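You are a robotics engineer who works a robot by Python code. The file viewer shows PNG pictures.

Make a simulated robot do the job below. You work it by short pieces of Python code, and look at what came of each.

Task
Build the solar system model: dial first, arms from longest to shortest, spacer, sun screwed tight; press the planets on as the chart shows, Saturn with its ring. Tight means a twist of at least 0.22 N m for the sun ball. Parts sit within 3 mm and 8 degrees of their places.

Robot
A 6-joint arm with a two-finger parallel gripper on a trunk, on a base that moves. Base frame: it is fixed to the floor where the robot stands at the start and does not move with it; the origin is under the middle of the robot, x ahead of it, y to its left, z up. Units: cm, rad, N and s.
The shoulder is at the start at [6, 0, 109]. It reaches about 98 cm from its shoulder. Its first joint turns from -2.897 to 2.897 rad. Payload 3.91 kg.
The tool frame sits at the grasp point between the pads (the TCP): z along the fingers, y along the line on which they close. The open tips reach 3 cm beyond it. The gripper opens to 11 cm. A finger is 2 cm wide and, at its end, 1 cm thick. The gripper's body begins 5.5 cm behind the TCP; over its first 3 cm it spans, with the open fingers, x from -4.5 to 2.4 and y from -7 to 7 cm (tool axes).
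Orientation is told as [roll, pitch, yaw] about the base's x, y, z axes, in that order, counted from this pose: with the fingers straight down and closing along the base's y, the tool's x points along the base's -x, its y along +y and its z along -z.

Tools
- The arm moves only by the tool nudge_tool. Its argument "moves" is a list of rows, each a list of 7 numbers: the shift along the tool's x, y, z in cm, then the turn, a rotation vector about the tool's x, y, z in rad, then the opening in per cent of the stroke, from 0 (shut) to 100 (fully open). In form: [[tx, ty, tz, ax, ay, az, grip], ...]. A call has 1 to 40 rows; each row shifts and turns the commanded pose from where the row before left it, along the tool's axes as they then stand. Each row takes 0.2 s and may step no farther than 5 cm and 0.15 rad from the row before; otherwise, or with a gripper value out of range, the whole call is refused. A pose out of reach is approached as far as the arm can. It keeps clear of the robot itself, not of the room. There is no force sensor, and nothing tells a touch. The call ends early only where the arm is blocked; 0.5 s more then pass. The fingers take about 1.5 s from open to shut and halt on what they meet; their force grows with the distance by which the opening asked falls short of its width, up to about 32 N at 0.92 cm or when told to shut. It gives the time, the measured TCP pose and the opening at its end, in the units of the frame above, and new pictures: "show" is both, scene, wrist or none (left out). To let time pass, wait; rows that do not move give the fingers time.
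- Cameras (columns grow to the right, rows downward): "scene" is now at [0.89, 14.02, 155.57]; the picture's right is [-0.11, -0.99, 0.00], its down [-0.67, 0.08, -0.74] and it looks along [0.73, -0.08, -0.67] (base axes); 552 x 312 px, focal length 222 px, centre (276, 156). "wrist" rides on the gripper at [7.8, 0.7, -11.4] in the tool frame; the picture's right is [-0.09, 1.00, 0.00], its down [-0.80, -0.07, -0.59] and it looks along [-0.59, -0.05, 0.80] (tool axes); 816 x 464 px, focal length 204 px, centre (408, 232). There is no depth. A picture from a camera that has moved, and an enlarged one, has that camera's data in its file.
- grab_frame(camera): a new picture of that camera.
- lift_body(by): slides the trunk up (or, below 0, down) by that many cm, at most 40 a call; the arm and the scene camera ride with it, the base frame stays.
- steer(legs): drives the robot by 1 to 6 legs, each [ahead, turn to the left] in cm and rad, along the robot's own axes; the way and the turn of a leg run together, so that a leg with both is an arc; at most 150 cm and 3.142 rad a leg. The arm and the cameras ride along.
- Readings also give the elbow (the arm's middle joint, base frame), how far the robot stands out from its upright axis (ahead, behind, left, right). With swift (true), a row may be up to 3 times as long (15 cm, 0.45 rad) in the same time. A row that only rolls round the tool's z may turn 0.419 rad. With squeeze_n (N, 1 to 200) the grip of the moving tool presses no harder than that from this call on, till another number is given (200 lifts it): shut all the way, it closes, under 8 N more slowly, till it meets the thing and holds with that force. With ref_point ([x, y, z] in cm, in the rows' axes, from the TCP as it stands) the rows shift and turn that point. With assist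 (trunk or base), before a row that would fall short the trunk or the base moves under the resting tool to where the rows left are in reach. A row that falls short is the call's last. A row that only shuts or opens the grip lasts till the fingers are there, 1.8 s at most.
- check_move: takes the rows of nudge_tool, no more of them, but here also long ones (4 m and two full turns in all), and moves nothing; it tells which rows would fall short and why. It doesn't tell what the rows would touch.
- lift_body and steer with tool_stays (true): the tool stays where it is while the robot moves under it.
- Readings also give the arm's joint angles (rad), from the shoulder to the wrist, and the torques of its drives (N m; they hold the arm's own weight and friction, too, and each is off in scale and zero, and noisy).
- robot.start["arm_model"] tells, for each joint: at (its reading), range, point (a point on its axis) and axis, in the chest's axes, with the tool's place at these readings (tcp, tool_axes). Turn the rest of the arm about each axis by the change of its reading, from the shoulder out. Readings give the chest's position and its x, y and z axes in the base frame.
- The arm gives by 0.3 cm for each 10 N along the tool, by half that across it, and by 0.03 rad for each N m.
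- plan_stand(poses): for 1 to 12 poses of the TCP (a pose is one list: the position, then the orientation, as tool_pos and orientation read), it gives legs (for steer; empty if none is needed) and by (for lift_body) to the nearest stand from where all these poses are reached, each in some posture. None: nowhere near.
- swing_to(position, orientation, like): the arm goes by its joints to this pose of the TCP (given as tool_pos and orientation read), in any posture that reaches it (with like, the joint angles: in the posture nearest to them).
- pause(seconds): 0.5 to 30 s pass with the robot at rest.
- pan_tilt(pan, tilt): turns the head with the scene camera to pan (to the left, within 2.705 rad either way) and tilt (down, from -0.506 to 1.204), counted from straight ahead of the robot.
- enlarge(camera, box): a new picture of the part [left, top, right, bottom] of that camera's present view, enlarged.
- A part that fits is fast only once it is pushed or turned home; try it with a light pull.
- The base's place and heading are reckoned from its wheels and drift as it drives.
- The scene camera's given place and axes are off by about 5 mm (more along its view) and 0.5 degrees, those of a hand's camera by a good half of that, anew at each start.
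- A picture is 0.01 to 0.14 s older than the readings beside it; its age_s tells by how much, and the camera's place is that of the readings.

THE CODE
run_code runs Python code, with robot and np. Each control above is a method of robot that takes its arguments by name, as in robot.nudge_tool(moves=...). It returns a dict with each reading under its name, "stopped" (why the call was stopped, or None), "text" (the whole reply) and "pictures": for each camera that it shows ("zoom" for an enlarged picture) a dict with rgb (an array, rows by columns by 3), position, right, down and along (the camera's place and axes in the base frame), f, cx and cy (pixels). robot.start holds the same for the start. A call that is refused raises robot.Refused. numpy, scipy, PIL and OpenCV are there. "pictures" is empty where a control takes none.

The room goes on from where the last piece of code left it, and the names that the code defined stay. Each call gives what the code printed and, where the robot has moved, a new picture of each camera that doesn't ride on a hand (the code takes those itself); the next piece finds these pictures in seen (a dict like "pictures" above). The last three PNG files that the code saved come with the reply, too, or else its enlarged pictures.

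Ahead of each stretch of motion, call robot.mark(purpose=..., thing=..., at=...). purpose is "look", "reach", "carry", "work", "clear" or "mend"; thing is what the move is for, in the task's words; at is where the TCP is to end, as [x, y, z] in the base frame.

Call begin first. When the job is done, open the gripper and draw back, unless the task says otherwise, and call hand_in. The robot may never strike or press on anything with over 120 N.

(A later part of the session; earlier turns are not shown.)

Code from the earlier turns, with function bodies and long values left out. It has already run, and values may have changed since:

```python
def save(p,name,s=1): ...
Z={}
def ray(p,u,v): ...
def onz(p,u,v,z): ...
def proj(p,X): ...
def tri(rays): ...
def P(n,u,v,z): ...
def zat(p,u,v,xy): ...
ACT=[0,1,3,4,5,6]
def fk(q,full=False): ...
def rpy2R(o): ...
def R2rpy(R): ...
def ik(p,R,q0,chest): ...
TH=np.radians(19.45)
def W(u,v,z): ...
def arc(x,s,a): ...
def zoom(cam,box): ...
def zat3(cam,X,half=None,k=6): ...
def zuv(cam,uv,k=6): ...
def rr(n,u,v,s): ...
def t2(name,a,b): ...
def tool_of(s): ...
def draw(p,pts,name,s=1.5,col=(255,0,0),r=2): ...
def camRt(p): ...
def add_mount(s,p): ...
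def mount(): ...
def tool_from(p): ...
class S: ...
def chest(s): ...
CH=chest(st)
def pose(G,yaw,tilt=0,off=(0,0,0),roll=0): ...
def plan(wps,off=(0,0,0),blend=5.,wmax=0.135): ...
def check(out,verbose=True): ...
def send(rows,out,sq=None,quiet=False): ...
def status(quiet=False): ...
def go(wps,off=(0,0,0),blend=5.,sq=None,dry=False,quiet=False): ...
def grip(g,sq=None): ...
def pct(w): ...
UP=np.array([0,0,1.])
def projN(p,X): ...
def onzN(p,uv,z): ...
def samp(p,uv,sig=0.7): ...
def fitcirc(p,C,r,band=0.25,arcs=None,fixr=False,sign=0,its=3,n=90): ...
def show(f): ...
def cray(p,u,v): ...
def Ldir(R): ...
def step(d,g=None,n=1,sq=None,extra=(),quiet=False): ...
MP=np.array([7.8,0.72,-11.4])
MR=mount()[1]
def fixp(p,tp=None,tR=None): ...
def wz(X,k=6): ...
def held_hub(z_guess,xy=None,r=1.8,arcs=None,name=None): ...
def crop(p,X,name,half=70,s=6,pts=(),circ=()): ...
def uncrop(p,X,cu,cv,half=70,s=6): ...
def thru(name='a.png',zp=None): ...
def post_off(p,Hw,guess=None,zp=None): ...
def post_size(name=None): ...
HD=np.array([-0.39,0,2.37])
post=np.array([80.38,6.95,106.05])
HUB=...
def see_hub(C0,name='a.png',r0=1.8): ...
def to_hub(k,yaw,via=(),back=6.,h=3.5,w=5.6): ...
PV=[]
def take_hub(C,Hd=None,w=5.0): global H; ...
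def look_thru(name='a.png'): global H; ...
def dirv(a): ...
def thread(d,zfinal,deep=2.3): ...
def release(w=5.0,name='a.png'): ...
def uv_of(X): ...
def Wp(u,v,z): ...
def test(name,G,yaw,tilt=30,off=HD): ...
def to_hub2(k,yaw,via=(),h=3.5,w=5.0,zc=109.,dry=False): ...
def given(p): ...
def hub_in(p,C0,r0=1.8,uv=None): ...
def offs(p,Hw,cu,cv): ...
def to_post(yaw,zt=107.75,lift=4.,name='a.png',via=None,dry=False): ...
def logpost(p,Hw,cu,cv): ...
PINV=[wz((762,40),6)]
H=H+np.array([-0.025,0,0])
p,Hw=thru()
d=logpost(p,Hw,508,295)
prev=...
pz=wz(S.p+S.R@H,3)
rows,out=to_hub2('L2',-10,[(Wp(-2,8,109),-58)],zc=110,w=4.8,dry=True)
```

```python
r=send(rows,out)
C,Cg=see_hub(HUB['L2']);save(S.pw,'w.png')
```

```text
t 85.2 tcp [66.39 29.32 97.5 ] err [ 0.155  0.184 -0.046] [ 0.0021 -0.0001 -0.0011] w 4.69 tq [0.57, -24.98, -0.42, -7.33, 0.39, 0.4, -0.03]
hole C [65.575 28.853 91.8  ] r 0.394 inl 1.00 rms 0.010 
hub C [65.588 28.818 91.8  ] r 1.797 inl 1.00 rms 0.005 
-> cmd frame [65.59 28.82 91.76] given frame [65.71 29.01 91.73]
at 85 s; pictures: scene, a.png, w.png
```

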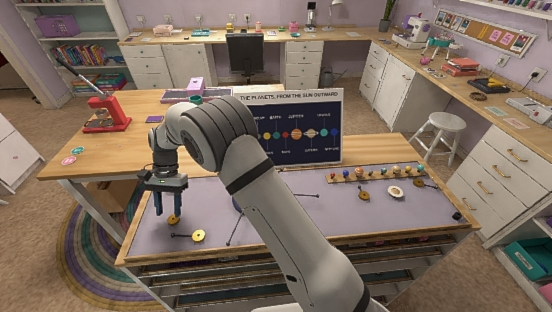

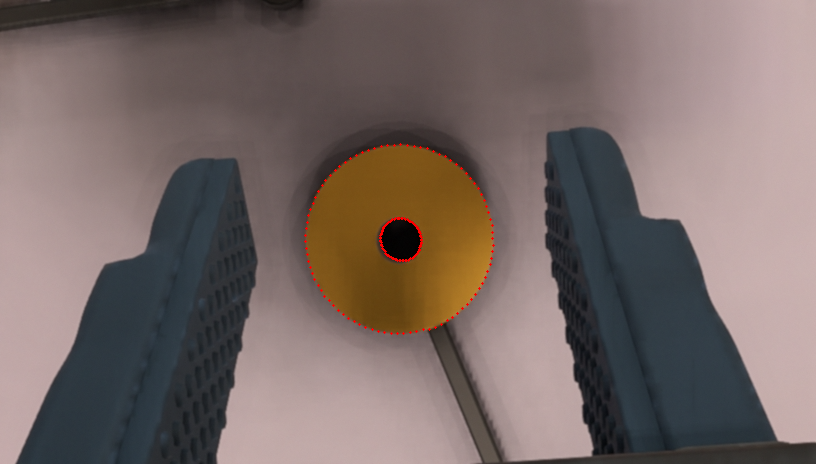

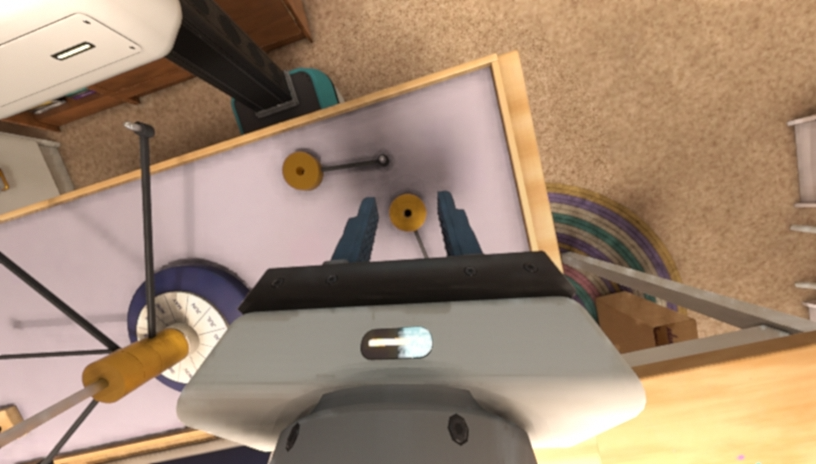

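```python
p3=given(wz((300,171),6));Cc,f,f2=hub_in(p3,onz(S.pw,300,171,91.8));print('L3',Cc.round(2),show(f2),show(f))
r=take_hub(np.r_[(C+Cg)[:2]/2,C[2]+0.05],w=4.7)
assert 3.2<r['width']<3.7
robot.mark(purpose='carry',thing='fifth arm',at=(np.r_[post[:2],99.2]-pose(post,44,30)[1]@H).tolist())
post[:2]=[80.48,7.05]
p,Hw=to_post(44,lift=7.)
```

```text
L3 [62.91 19.3  92.65] C [62.808 18.826 91.8  ] r 1.882 inl 0.40 rms 0.016 C [62.741 18.786 91.8  ] r 0.341 inl 0.40 rms 0.016
t 87.0 tcp [66.37 29.07 94.02] err [-0.116  0.017 -0.037] [ 0.0003 -0.0004  0.0014] w 3.27 tq [0.07, -24.56, -0.28, -7.19, 0.28, 0.42, -0.03]
held C [65.732 28.863 91.813] r 1.796 inl 0.81 rms 0.005 H [-0.472 -0.064  2.363]
rows 15 ik err 0.00 limit margin 0.34 min j6 1.27 max dq 0.14 end q [-0.42  0.52  0.    1.54 -0.16  1.58 -0.28]
t 90.4 tcp [ 80.77   7.82 109.96] err [ 0.007  0.046 -0.077] [-0.0055  0.0024  0.0009] w 3.27 tq [0.54, -20.99, -0.41, -7.55, -0.16, 0.62, 0.03]
hub C [ 80.481   7.058 107.75 ] r 1.791 inl 0.73 rms 0.006 H [-0.521 -0.066  2.429] slip [-0.049 -0.001  0.066]
at 90 s; pictures: scene, a.png
```

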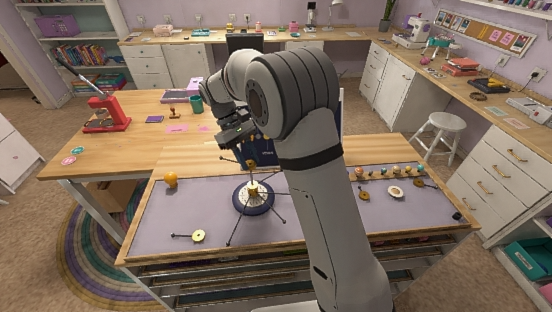

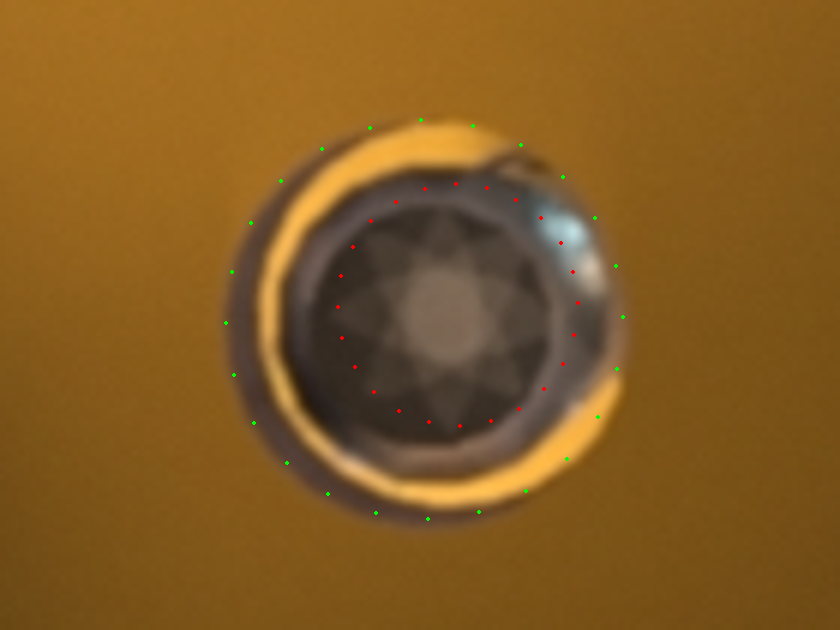

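```python
d=logpost(p,Hw,432,322);print(d)
r=thread(d*0.7,99.35,deep=2.4)
Z['s10']=zuv('scene',(255,190),4);save(Z['s10'],'b.png',2)
pz=wz(S.p+S.R@H,3);save(pz,'c.png')
```

```text
post cmd [ 80.55   7.05 106.05] given [ 80.54   7.05 106.05]
[0.07386881 0.002612  ]
threaded err [-0.07  0.02 -0.08] tq [-0.02, -21.56, -0.43, -7.33, 0.09, 0.89, 0.0]
slip [-0.05 -0.    0.06]
rows 5 ik err 0.00 limit margin 0.50 min j6 1.41 max dq 0.04 end q [-0.42  0.62  0.    1.62 -0.16  1.41 -0.25]
t 93.4 tcp [ 80.87   7.87 101.54] err [ 0.051  0.098 -0.09 ] [-0.006   0.0002  0.0004] w 3.27 tq [0.66, -22.09, -0.48, -6.67, -0.07, 0.64, -0.03]
at 93 s; pictures: scene, a.png, b.png, c.png
```

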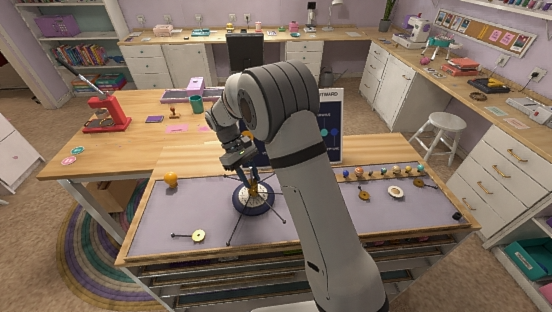

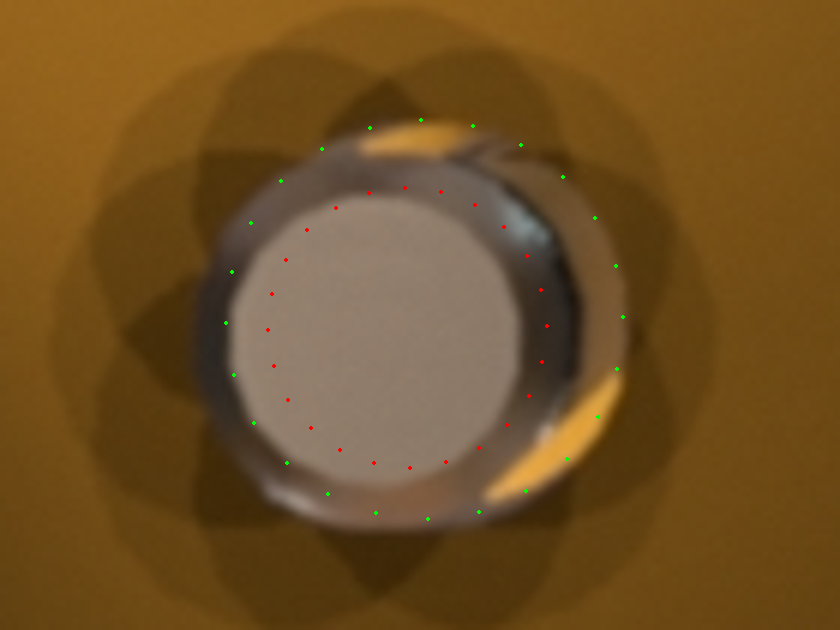

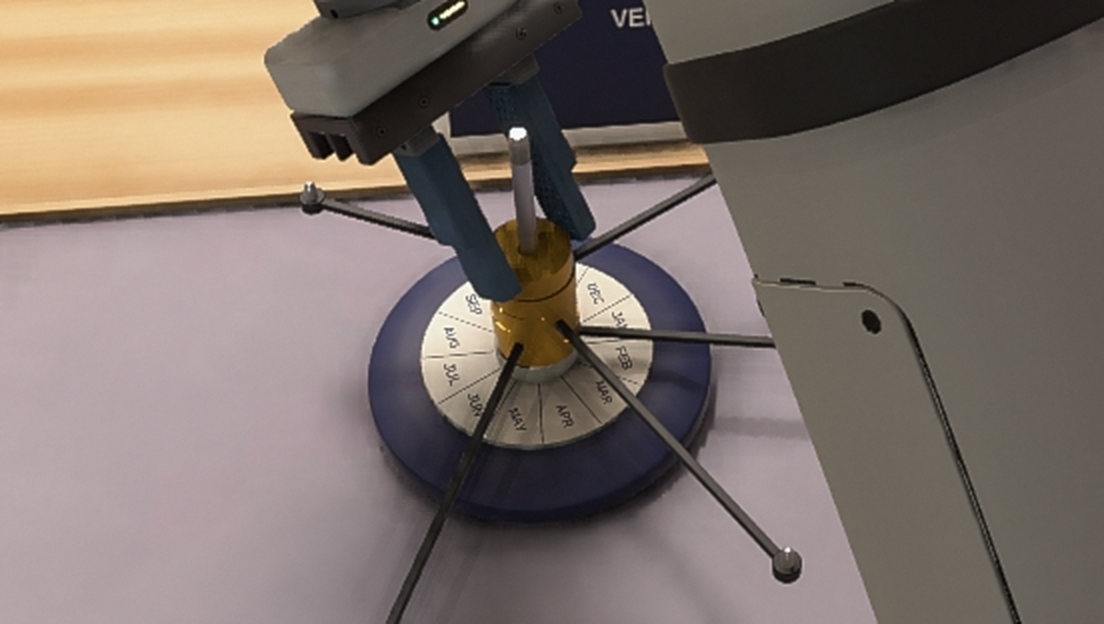

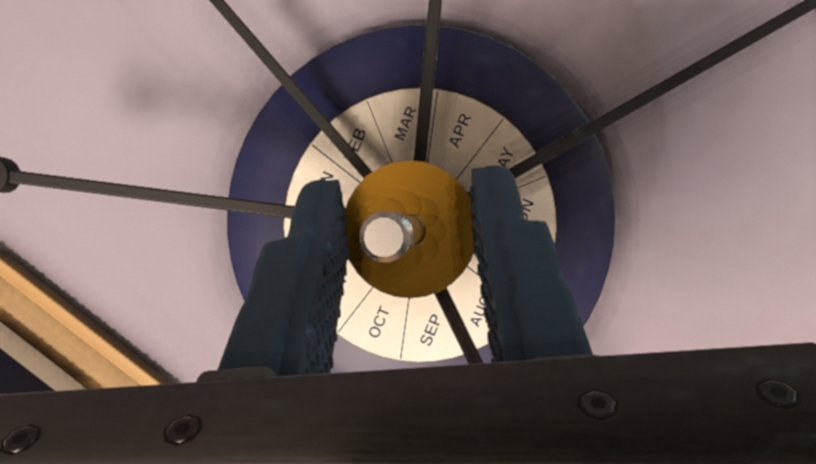

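```python
robot.mark(purpose='clear',thing='fifth arm',at=(S.p+10*UP).tolist())
release(w=4.6,name='b.png')
HUB['L3']=[62.5,18.45,91.8]
robot.mark(purpose='reach',thing='sixth arm',at=pose(HUB['L3'],65,30,HD)[0].tolist())
r=to_hub2('L3',65,[(Wp(-5,7,108),52)],zc=109.5,w=4.6)
C,Cg=see_hub(HUB['L3']);save(S.pw,'w.png')
```

```text
t 94.1 tcp [ 80.87   7.87 101.54] err [ 0.054  0.103 -0.091] [-0.0055 -0.0001  0.0003] w 4.57 tq [0.41, -21.54, -0.47, -7.02, -0.16, 0.62, -0.04]
rest C [80.516  7.049 99.35 ] r 1.776 inl 1.00 rms 0.010 cmd frame [80.53  7.05 99.14] given [80.58  7.11 99.07]
rows 11 ik err 0.00 limit margin 0.39 min j6 1.32 max dq 0.09 end q [-0.87  0.66  0.    1.68 -0.12  1.32 -0.18]
t 96.7 tcp [62.58 19.46 97.45] err [-0.004  0.167 -0.093] [-0.0047 -0.0057  0.0005] w 4.57 tq [-0.15, -20.9, -0.39, -6.24, 0.02, 0.53, -0.03]
hole C [62.498 18.397 91.8  ] r 0.408 inl 0.89 rms 0.013 
hub C [62.516 18.395 91.8  ] r 1.803 inl 1.00 rms 0.006 
-> cmd frame [62.51 18.39 91.84] given frame [62.55 18.51 91.77]
at 97 s; pictures: scene, b.png, a.png, w.png
```

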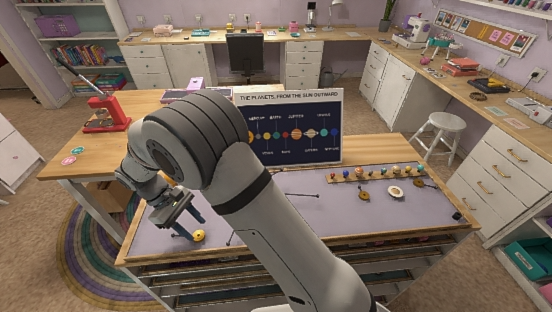

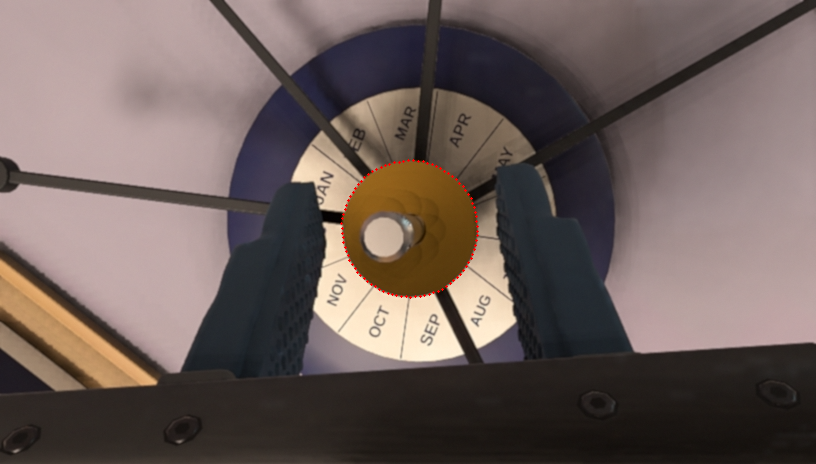

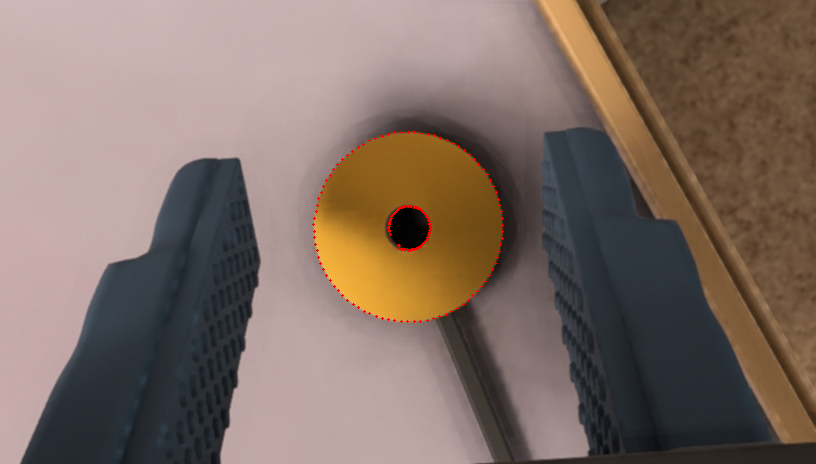

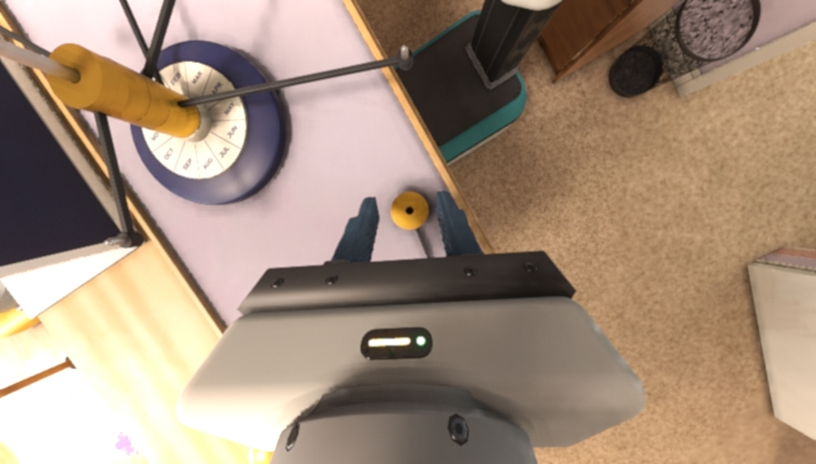

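```python
PINV.append(wz((404,57),6));PINV.append(wz((122,241),6))
r=take_hub(np.r_[(C+Cg)[:2]/2,C[2]+0.02],w=4.6)
assert 3.2<r['width']<3.7
robot.mark(purpose='carry',thing='sixth arm',at=(np.r_[post[:2],100.3]-pose(post,82,30)[1]@H).tolist())
post[:2]=[80.48,7.08]
p,Hw=to_post(82,lift=8.)
```

```text
t 98.5 tcp [62.53 19.53 93.82] err [-0.081  0.239 -0.28 ] [-0.0044 -0.0047 -0.0006] w 3.28 tq [-0.06, -22.07, -0.43, -6.4, -0.08, 0.67, -0.04]
held C [62.577 18.262 91.857] r 1.805 inl 0.82 rms 0.006 H [-0.209 -0.059  2.421]
rows 13 ik err 0.00 limit margin 0.54 min j6 1.27 max dq 0.11 end q [-0.53  0.43  0.    1.69 -0.4   1.4  -0.72]
t 101.5 tcp [ 80.2   8.  109.8] err [-0.021 -0.075 -0.149] [-0.0035 -0.0013 -0.001 ] w 3.28 tq [-0.29, -18.62, -0.31, -7.92, -0.36, 0.48, 0.01]
hub C [ 80.482   7.086 107.75 ] r 1.794 inl 0.72 rms 0.007 H [-0.24  -0.065  2.465] slip [-0.032 -0.006  0.045]
at 102 s; pictures: scene, a.png
```

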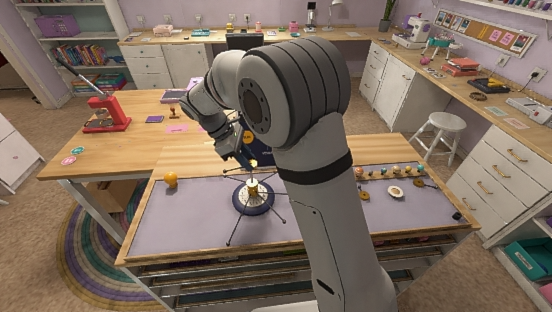

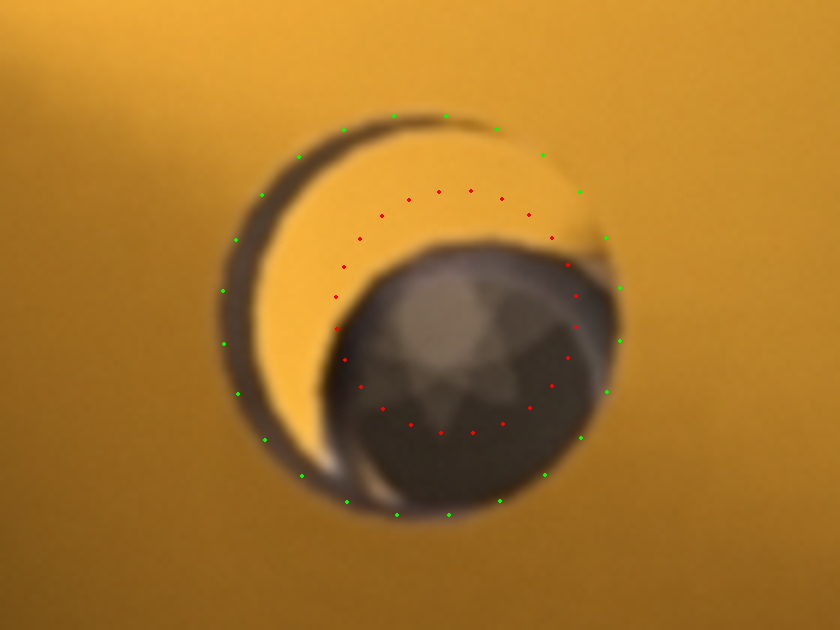

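```python
d=logpost(p,Hw,479,396);print(d)
r=step(np.r_[d*0.7,-0.1]);p,Hw=thru()
```

```text
post cmd [ 80.4    7.27 106.05] given [ 80.4    7.16 106.05]
[-0.07908545  0.19112011]
t 102.0 tcp [ 80.21   8.34 109.75] err [ 0.047  0.128 -0.101] [-0.0038 -0.0033  0.001 ] w 3.28 tq [0.4, -19.04, -0.36, -7.42, -0.53, 0.48, -0.01]
at 102 s; pictures: scene, a.png
```

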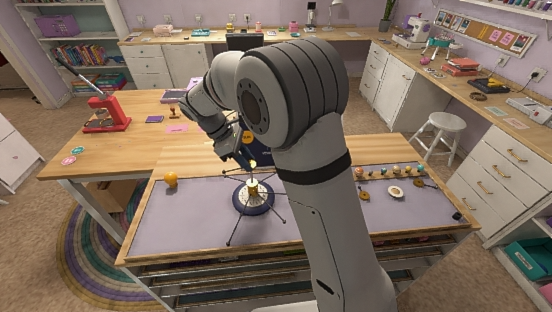

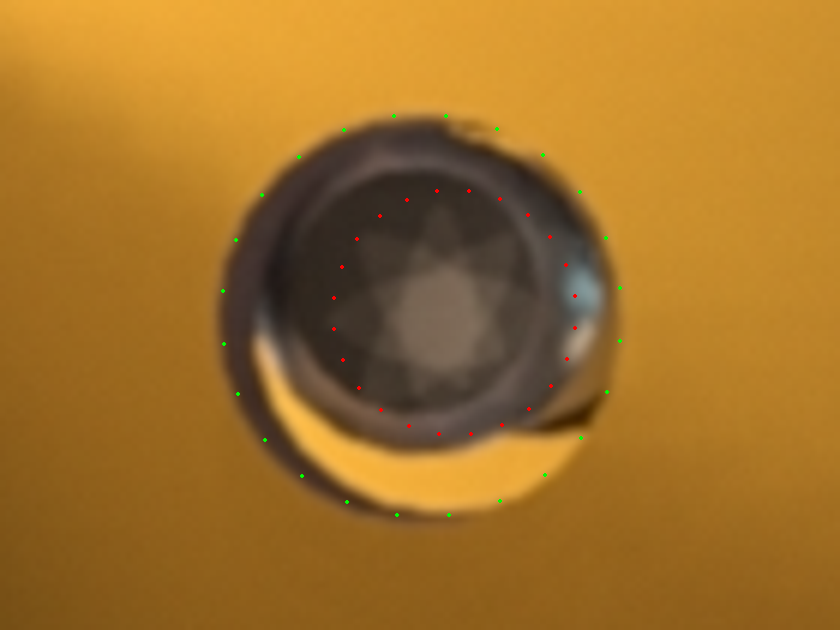

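```python
d=logpost(p,Hw,416,290);print(d)
r=thread(d*0.5,100.4,deep=2.4)
Z['s10']=zuv('scene',(255,185),4);save(Z['s10'],'b.png',2)
pz=wz(S.p+S.R@H,3);save(pz,'c.png')
```

```text
post cmd [ 80.52   7.17 106.05] given [ 80.6    7.26 106.05]
[ 0.09726297 -0.0419451 ]
threaded err [-0.07  0.01 -0.05] tq [0.71, -19.09, -0.46, -7.79, -0.31, 0.59, -0.06]
slip [-0.03 -0.01  0.04]
rows 5 ik err 0.00 limit margin 0.68 min j6 1.24 max dq 0.03 end q [-0.54  0.53  0.    1.76 -0.41  1.24 -0.65]
t 104.6 tcp [ 80.2    8.24 102.56] err [-0.01   0.05  -0.041] [-0.0055 -0.0032 -0.0006] w 3.28 tq [-0.71, -19.47, -0.3, -7.46, 0.04, -0.05, -0.01]
at 105 s; pictures: scene, a.png, b.png, c.png
```

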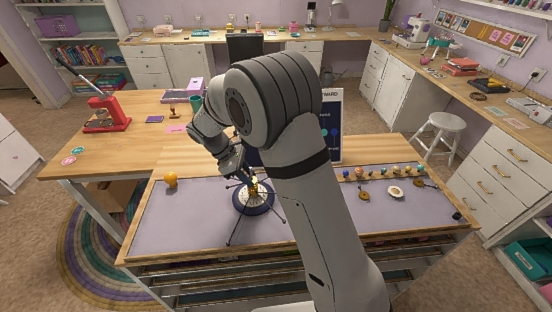

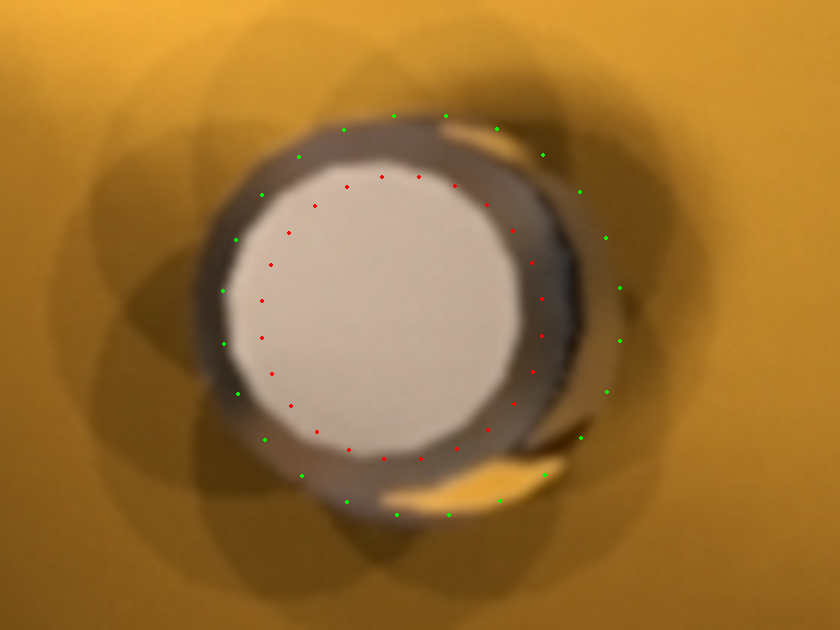

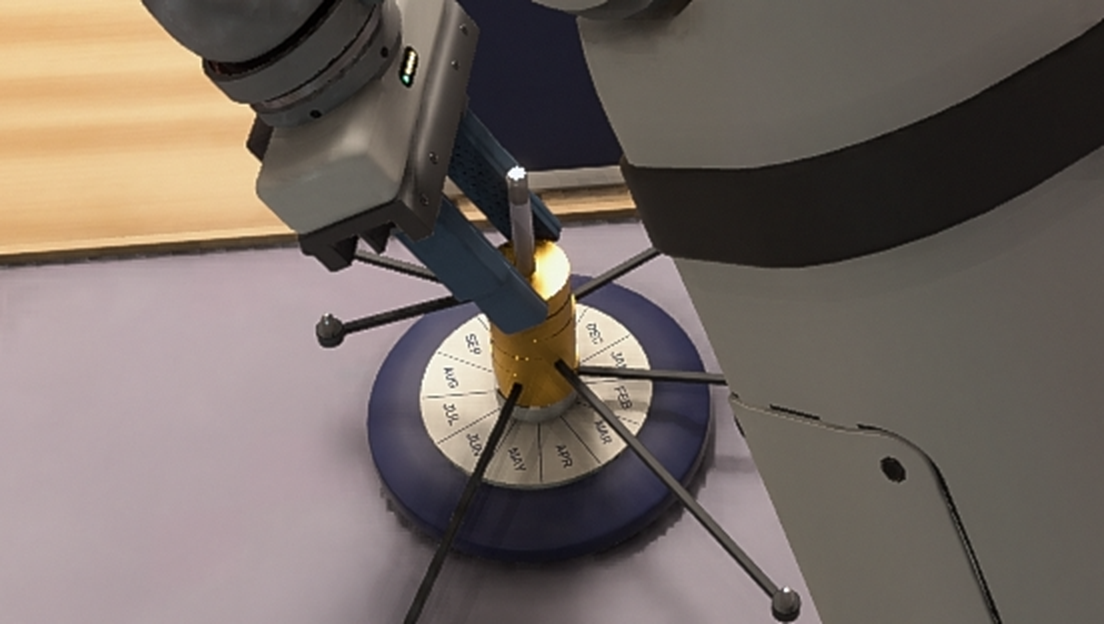

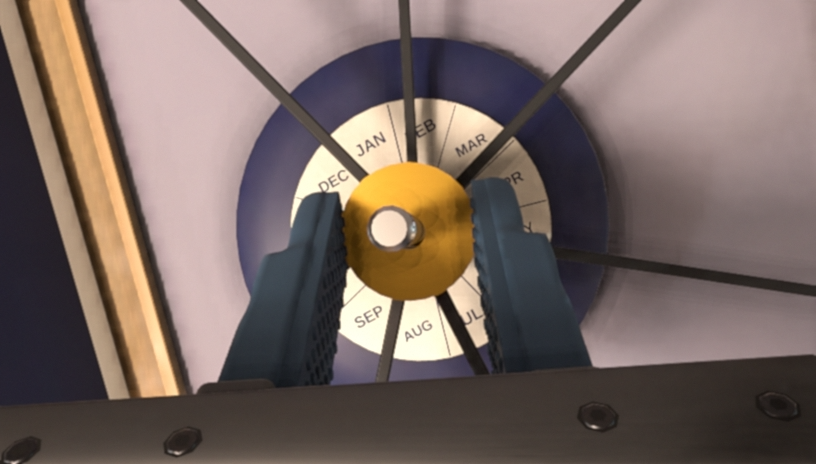

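```python
robot.mark(purpose='clear',thing='sixth arm',at=(S.p+9*UP).tolist())
release(w=4.6,name='b.png')
c=onz(Z['w1b'],437/1.5,527/1.5,92.07);f=fitcirc(Z['w1b'],c,1.8,.4,arcs=[(120,280)],fixr=True);print(show(f))
tipR4=onz(Z['w1b'],289/1.5,472/1.5,91.67);print(uv_of(f['C']),uv_of(tipR4),np.linalg.norm((tipR4-f['C'])[:2]),np.degrees(np.arctan2(*(tipR4-f['C'])[1::-1])-TH))
print('board edge',uv_of(onz(Z['w1b'],500/1.5,596/1.5,91.7)),uv_of(onz(Z['w1b'],1185/1.5,550/1.5,91.7)))
HUB['R4']=[f['C'][0],f['C'][1],91.8]
robot.mark(purpose='reach',thing='seventh arm',at=pose(HUB['R4'],-150,30,HD)[0].tolist())
rows,out=to_hub2('R4',-150,[(Wp(-2,-48,106),-110)],zc=109.5,w=4.6,dry=True)
for p_,R_ in out[::2]: print(uv_of(p_+R_@HD),np.degrees(R2rpy(R_)[2]-TH).round())
print(robot.check_move(moves=rows[:40])['text'])
```

```text
t 105.4 tcp [ 80.09   8.36 102.61] err [-0.126  0.165  0.011] [-0.0044 -0.0051 -0.0003] w 4.56 tq [0.8, -20.48, -0.22, -6.54, -0.33, 0.42, -0.06]
rest C [ 80.483   7.061 100.4  ] r 1.784 inl 1.00 rms 0.010 cmd frame [ 80.49   7.06 100.26] given [ 80.4   7.2 100.3]
C [101.696 -50.301  92.07 ] r 1.800 inl 0.50 rms 0.034
[  0.9  -61.17  92.07] [ -1.37 -66.7   91.67] 5.976314045589347 -112.33024835791562
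board edge [  4.73 -59.82  91.7 ] [  4.25 -30.99  91.7 ]
rows 35 ik err 0.00 limit margin 0.44 min j6 0.94 max dq 0.09 end q [0.98 0.74 0.   1.53 0.67 0.94 1.25]
[  0.04   0.58 102.11] 82.0
[  0.16   0.92 108.97] 79.0
[ -0.    -2.97 109.17] 64.0
[ -0.18  -6.94 108.89] 48.0
[ -0.36 -10.92 108.61] 33.0
[ -0.53 -14.89 108.33] 18.0
[ -0.71 -18.86 108.05] 2.0
[ -0.88 -22.84 107.77] -13.0
[ -1.06 -26.81 107.49] -28.0
[ -1.24 -30.78 107.21] -44.0
[ -1.41 -34.76 106.93] -59.0
[ -1.59 -38.73 106.65] -74.0
[ -1.76 -42.71 106.36] -90.0
[ -1.71 -46.87 105.68] -105.0
[ -1.2  -51.41 104.19] -120.0
[ -0.15 -56.41 101.72] -136.0
[  0.87 -61.04  98.05] -150.0
[  0.9  -61.17  95.3 ] -150.0
every row is in reach
at 105 s; pictures: scene, b.png
```

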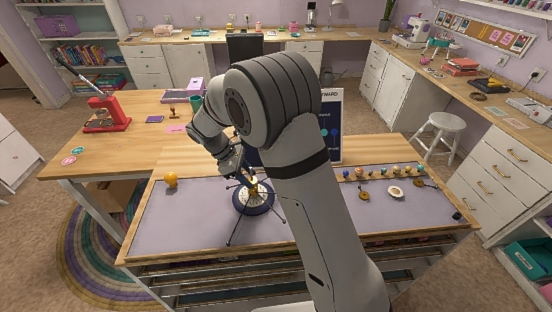

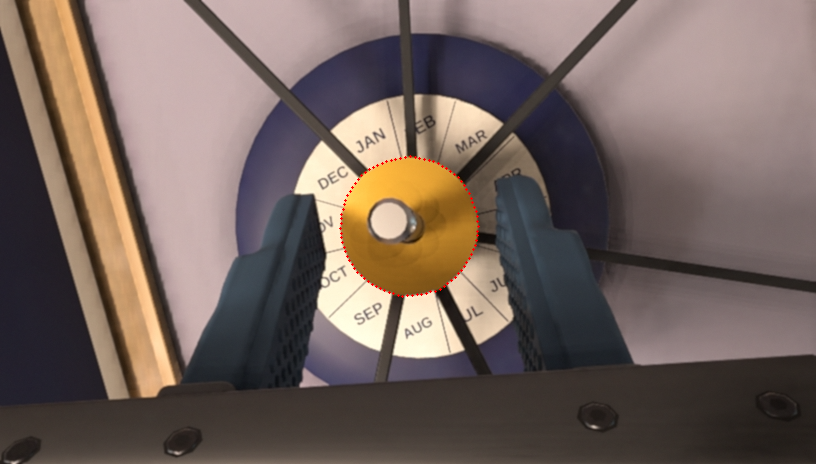

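```python
r=send(rows,out)
save(S.pw,'w.png')
C,Cg=see_hub(HUB['R4'])
```

```text
t 112.8 tcp [101.01 -50.73  97.62] err [-0.133  0.21   0.069] [-0.0014  0.0007  0.0018] w 4.56 tq [0.01, -24.03, -0.53, -7.23, 0.38, 0.14, -0.02]
hole C [102.45  -50.931  91.8  ] r 0.412 inl 1.00 rms 0.004 
hub C [102.451 -50.94   91.8  ] r 1.785 inl 0.88 rms 0.005 
-> cmd frame [102.45 -50.94  91.63] given frame [102.32 -50.71  91.72]
at 113 s; pictures: scene, w.png, a.png
```

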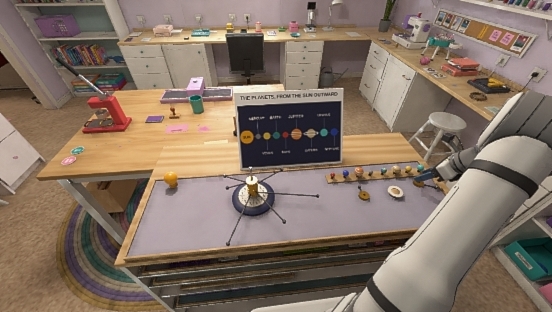

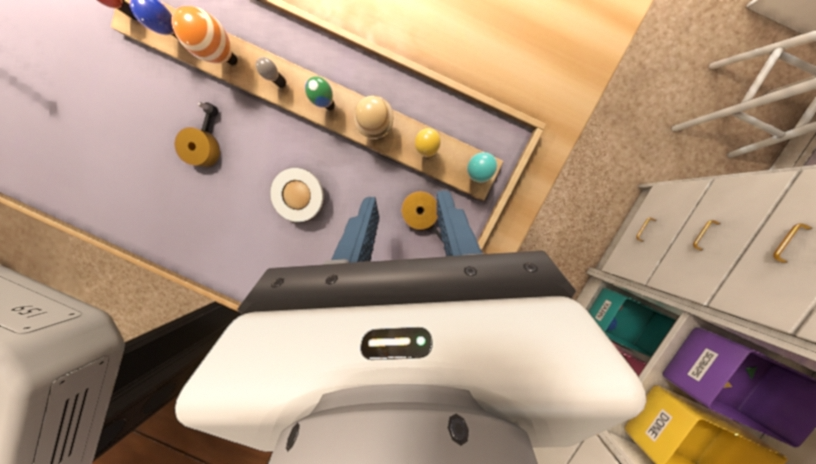

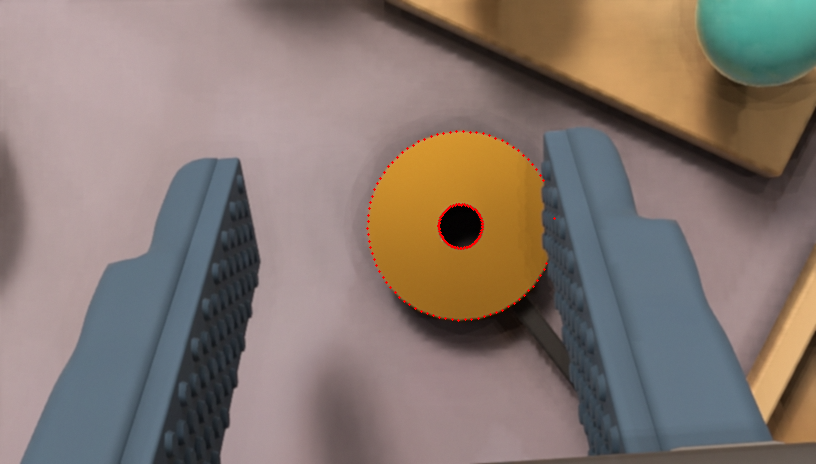

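```python
for uv in ((455,155),(345,105),(235,52),(150,30)): PV.append(wz(uv,5))
RINGV=[wz((297,195),6)];R3V=wz((200,135),6)
save(PV[3],'b.png');save(RINGV[0],'c.png')
rodR4=np.degrees(np.arctan2(*(onz(wz(C,5),560,363,91.25)-C)[1::-1])-TH);print(rodR4)
r=take_hub(np.r_[(C+Cg)[:2]/2,C[2]+0.1],w=4.4)
assert 3.2<r['width']<3.7
```

```text
-104.55898026599762
t 114.9 tcp [101.75 -51.32  93.98] err [-0.081  0.15  -0.002] [ 0.0005  0.0006 -0.006 ] w 3.45 tq [0.68, -23.77, -0.24, -7.41, 0.38, 0.21, -0.02]
held C [102.388 -50.735  91.732] r 1.791 inl 0.89 rms 0.004 H [-0.368 -0.061  2.473]
at 115 s; pictures: scene, b.png, c.png, a.png
```

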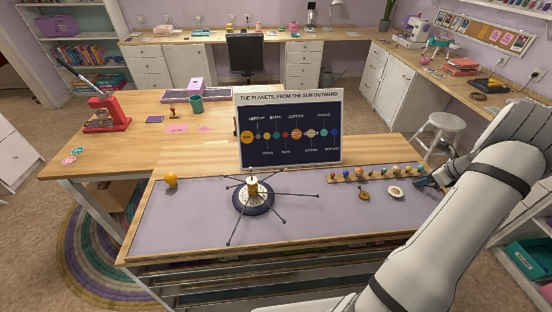

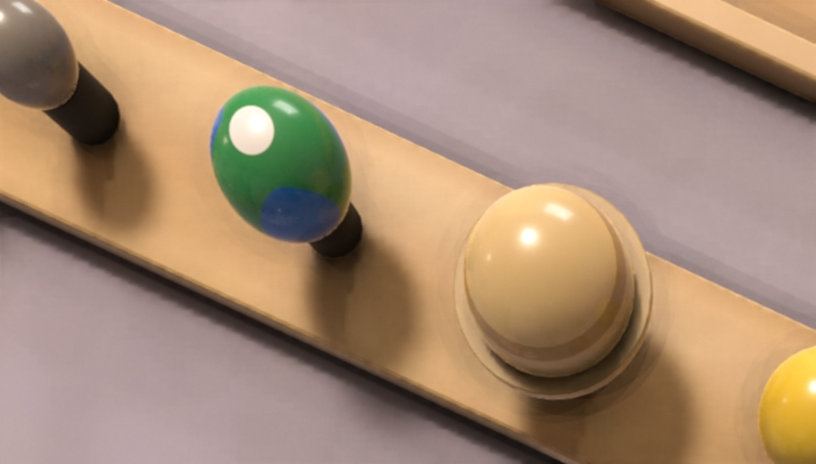

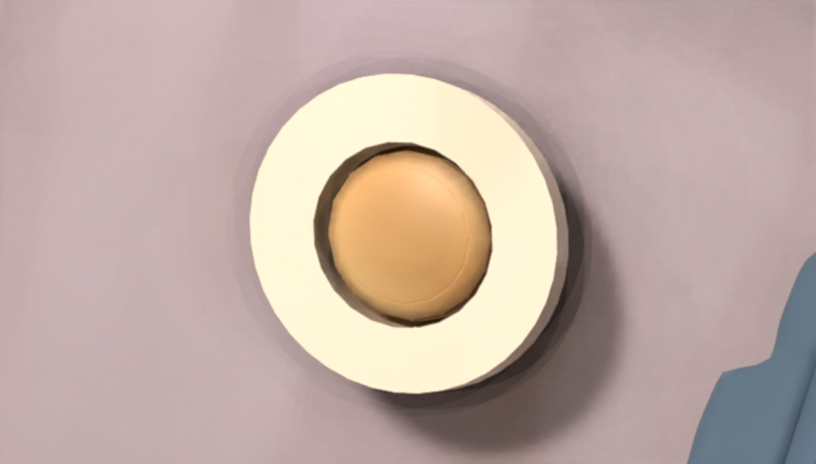

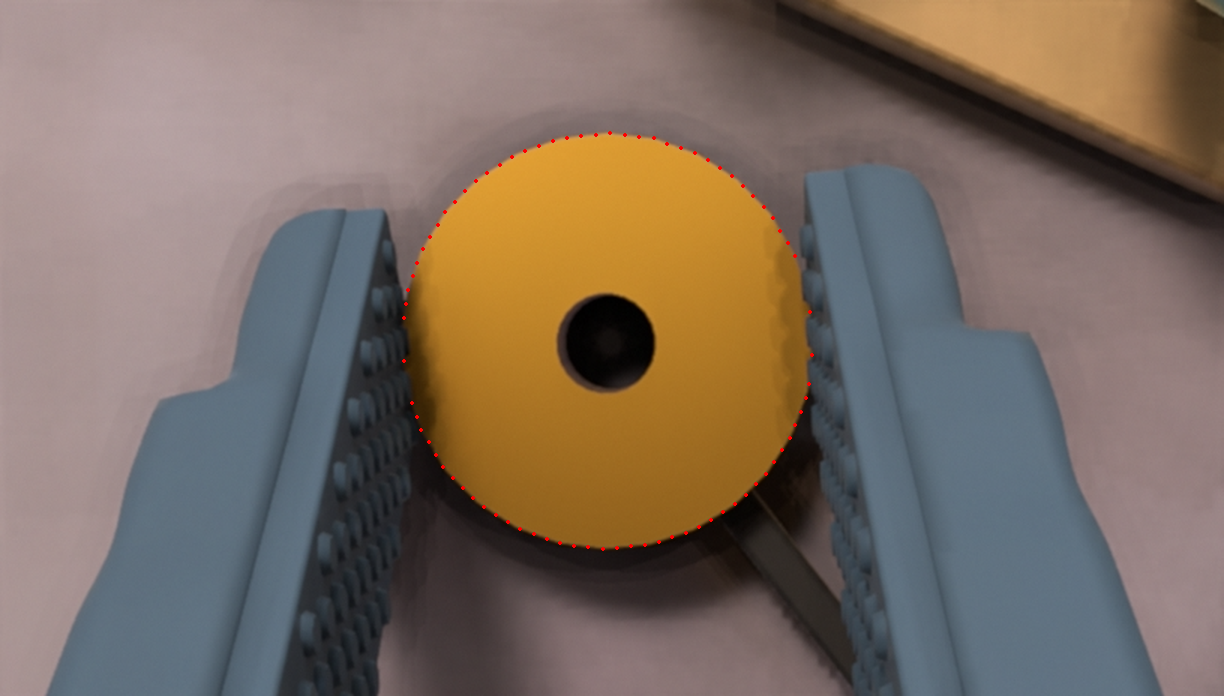

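```python
robot.mark(purpose='carry',thing='seventh arm',at=(np.r_[post[:2],101.4]-pose(post,-115,30)[1]@H).tolist())
post[:2]=[80.43,6.95]
p,Hw=to_post(-115,lift=9.)
```

```text
rows 22 ik err 0.00 limit margin 0.44 min j6 0.69 max dq 0.10 end q [-0.15  0.12  0.    2.13  0.69  0.69  1.69]
t 119.6 tcp [ 80.34   6.04 110.05] err [-0.058  0.005 -0.028] [ 0.0006  0.0024 -0.0036] w 3.45 tq [0.5, -13.32, -0.05, -8.03, 0.33, -0.08, 0.02]
hub C [ 80.425   6.953 107.75 ] r 1.793 inl 0.84 rms 0.006 H [-0.398 -0.069  2.528] slip [-0.03  -0.008  0.056]
at 120 s; pictures: scene, a.png
```

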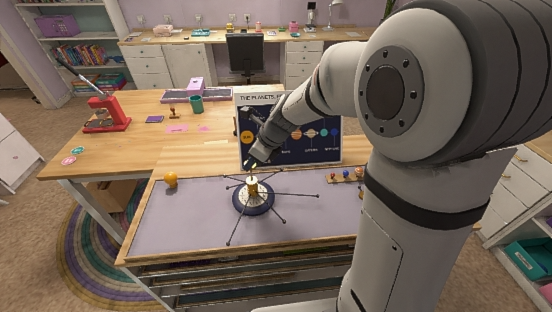

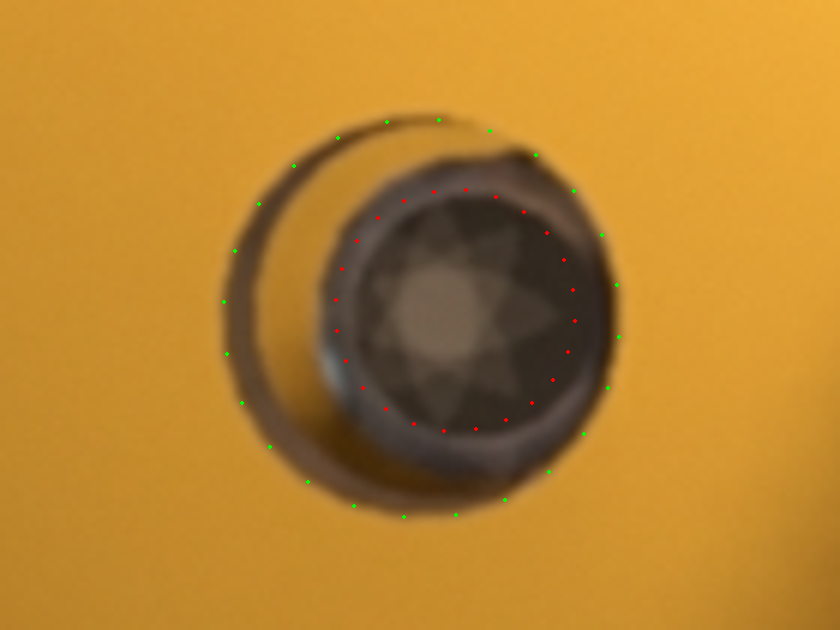

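```python
d=logpost(p,Hw,477,316);print(d)
r=thread(d*0.6,101.5,deep=2.4)
Z['s10']=zuv('scene',(258,185),5);save(Z['s10'],'b.png',2)
pz=wz(S.p+S.R@H,3);save(pz,'c.png')
```

```text
post cmd [ 80.48   6.93 106.05] given [ 80.41   6.97 106.05]
[ 0.05000032 -0.02172786]
threaded err [-0.15  0.13  0.01] tq [-0.23, -13.84, -0.45, -8.31, 0.49, 0.03, -0.01]
slip [-0.03 -0.01  0.05]
rows 4 ik err 0.00 limit margin 0.37 min j6 0.56 max dq 0.06 end q [-0.15  0.23  0.    2.2   0.86  0.56  1.48]
t 122.1 tcp [ 80.39   6.03 103.75] err [-0.038  0.015 -0.074] [ 0.0009  0.001  -0.005 ] w 3.43 tq [0.72, -14.28, -0.41, -7.92, 0.42, -0.04, -0.01]
at 122 s; pictures: scene, a.png, b.png, c.png
```

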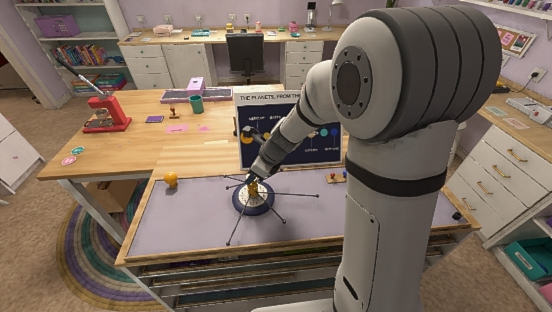

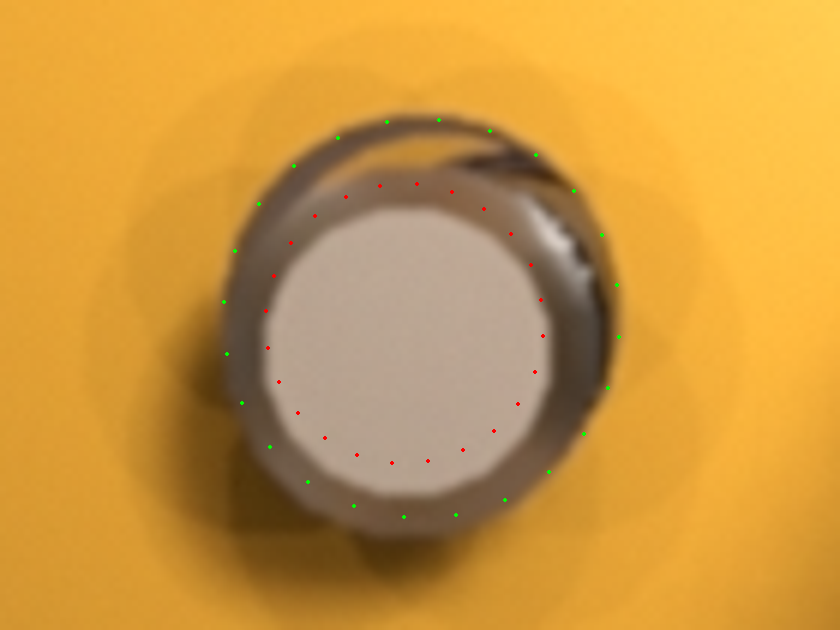

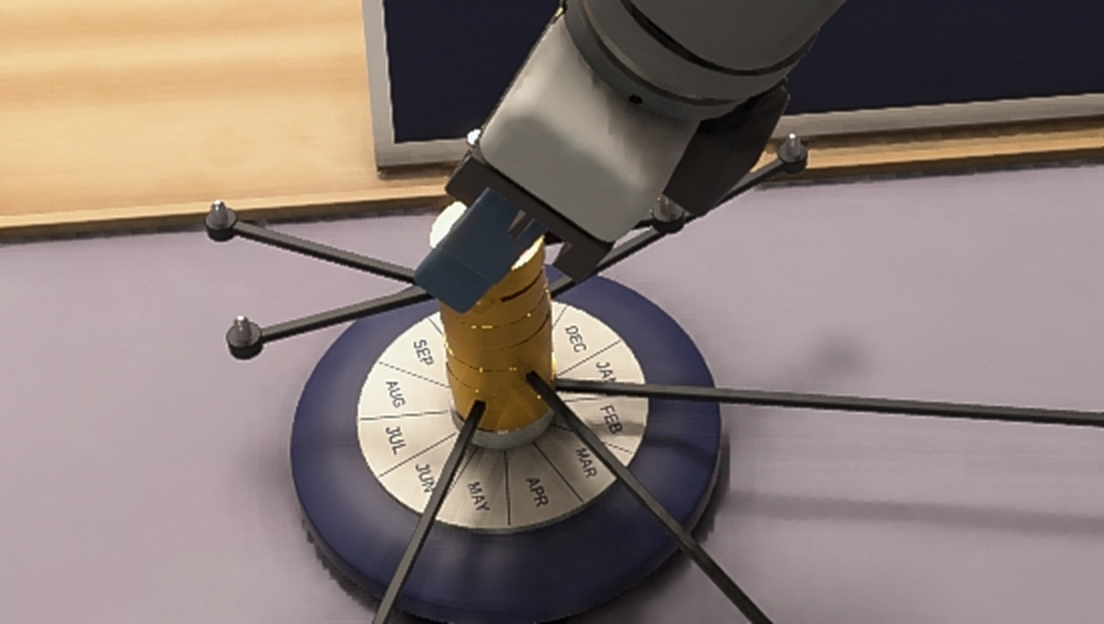

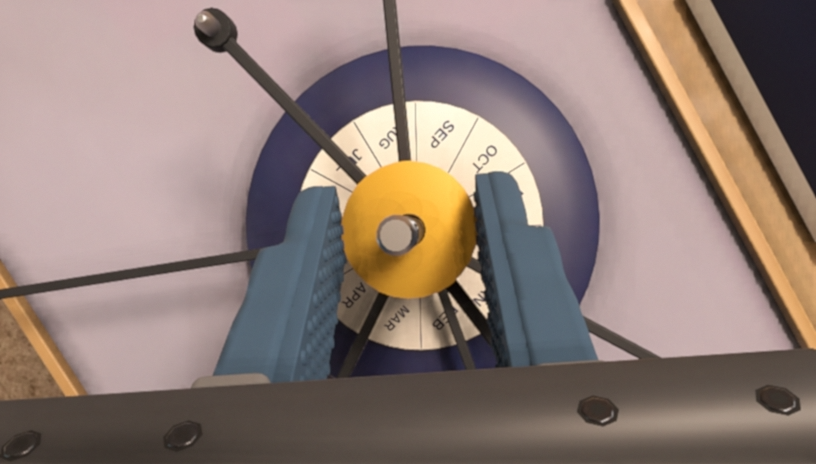

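```python
robot.mark(purpose='clear',thing='seventh arm',at=(S.p+8*UP).tolist())
release(w=4.6,name='b.png')
HUB['R3']=[90.92,-30.62,91.8]
robot.mark(purpose='reach',thing='shortest arm',at=pose(HUB['R3'],-138,30,HD)[0].tolist())
r=to_hub2('R3',-138,zc=109.,w=4.6)
C,Cg=see_hub(HUB['R3']);save(S.pw,'w.png')
```

```text
t 122.9 tcp [ 80.42   6.04 103.74] err [-0.011  0.025 -0.081] [ 0.0008  0.0012 -0.0051] w 4.61 tq [0.53, -13.73, -0.46, -6.76, 0.41, 0.03, -0.09]
rest C [ 80.431   6.9   101.5  ] r 1.775 inl 0.98 rms 0.009 cmd frame [ 80.42   6.9  101.27] given [ 80.4    6.95 101.21]
rows 14 ik err 0.00 limit margin 0.33 min j6 0.60 max dq 0.10 end q [0.75 0.43 0.   2.12 0.85 0.72 1.  ]
t 126.2 tcp [ 90.11 -31.35  97.62] err [-0.403  0.014  0.074] [-0.0007 -0.0001 -0.0006] w 4.61 tq [0.66, -17.1, -0.28, -5.67, 0.44, 0.27, -0.05]
hole C [ 91.096 -30.626  91.8  ] r 0.423 inl 1.00 rms 0.003 
hub C [ 91.098 -30.629  91.8  ] r 1.799 inl 1.00 rms 0.006 
-> cmd frame [ 91.1  -30.63  91.79] given frame [ 90.7  -30.59  91.88]
at 126 s; pictures: scene, b.png, a.png, w.png
```

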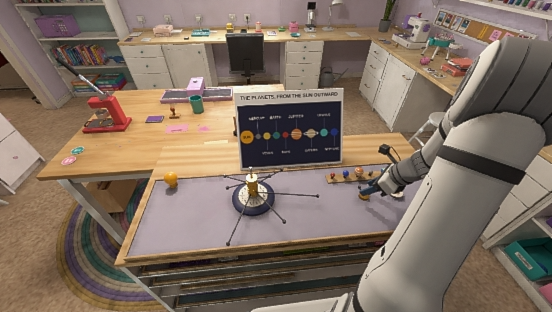

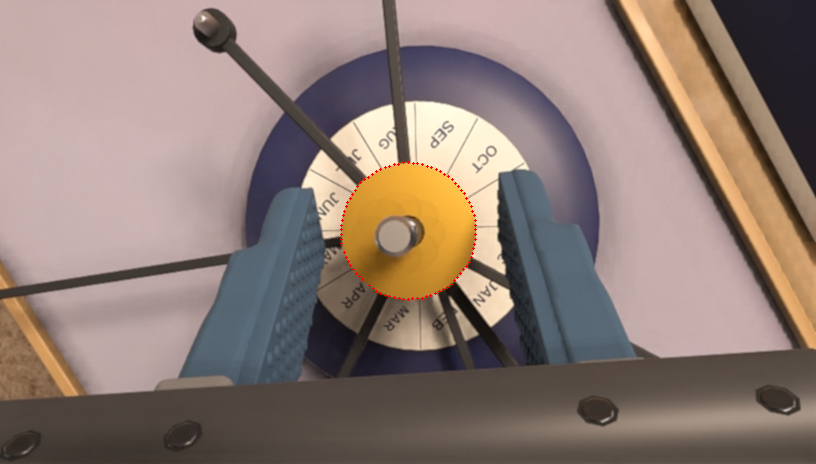

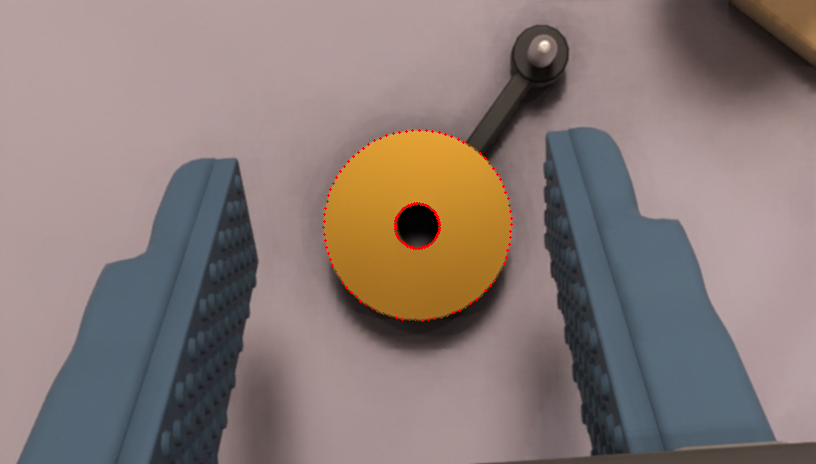

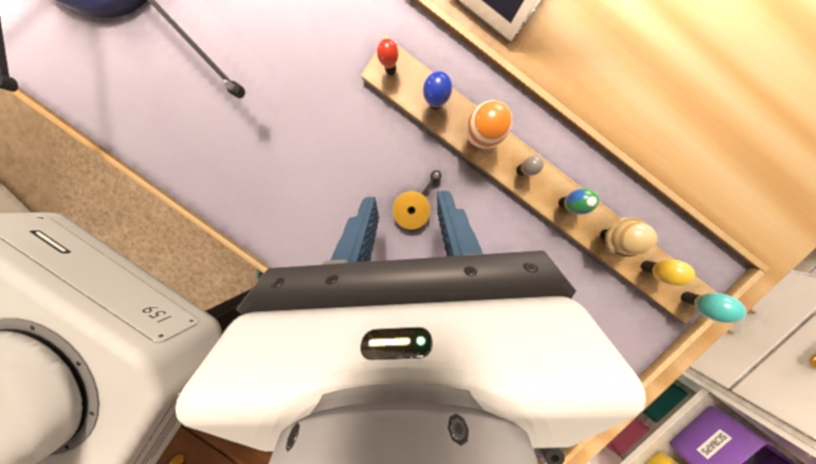

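```python
for uv in ((412,75),(510,140),(605,220),(690,288)): PV.append(wz(uv,5))
save(PV[-1],'b.png');save(PV[-2],'c.png')
r=take_hub(np.r_[(C+Cg)[:2]/2,C[2]+0.03],w=4.6)
assert 3.2<r['width']<3.7
robot.mark(purpose='carry',thing='shortest arm',at=(np.r_[post[:2],102.5]-pose(post,-30,30)[1]@H).tolist())
post[:2]=[80.42,6.97]
p,Hw=to_post(-30,lift=9.)
```

```text
t 127.9 tcp [ 90.45 -31.41  94.13] err [-0.044 -0.061  0.07 ] [-0.0003  0.0022 -0.0015] w 3.51 tq [0.64, -16.88, -0.34, -5.18, 0.3, 0.34, -0.09]
held C [ 90.873 -30.53   91.816] r 1.793 inl 0.93 rms 0.005 H [-0.372 -0.062  2.453]
rows 23 ik err 0.00 limit margin 0.44 min j6 0.68 max dq 0.08 end q [-0.19  0.46  0.    1.64  0.35  1.45  0.63]
t 132.8 tcp [ 81.34   6.95 109.93] err [ 0.017  0.083 -0.133] [-0.0019 -0.0038 -0.0043] w 3.51 tq [1.11, -19.96, -0.39, -7.73, 0.38, 0.54, -0.1]
hub C [ 80.411   6.969 107.75 ] r 1.789 inl 0.89 rms 0.007 H [-0.413 -0.069  2.54 ] slip [-0.041 -0.007  0.087]
at 133 s; pictures: scene, b.png, c.png, a.png
```

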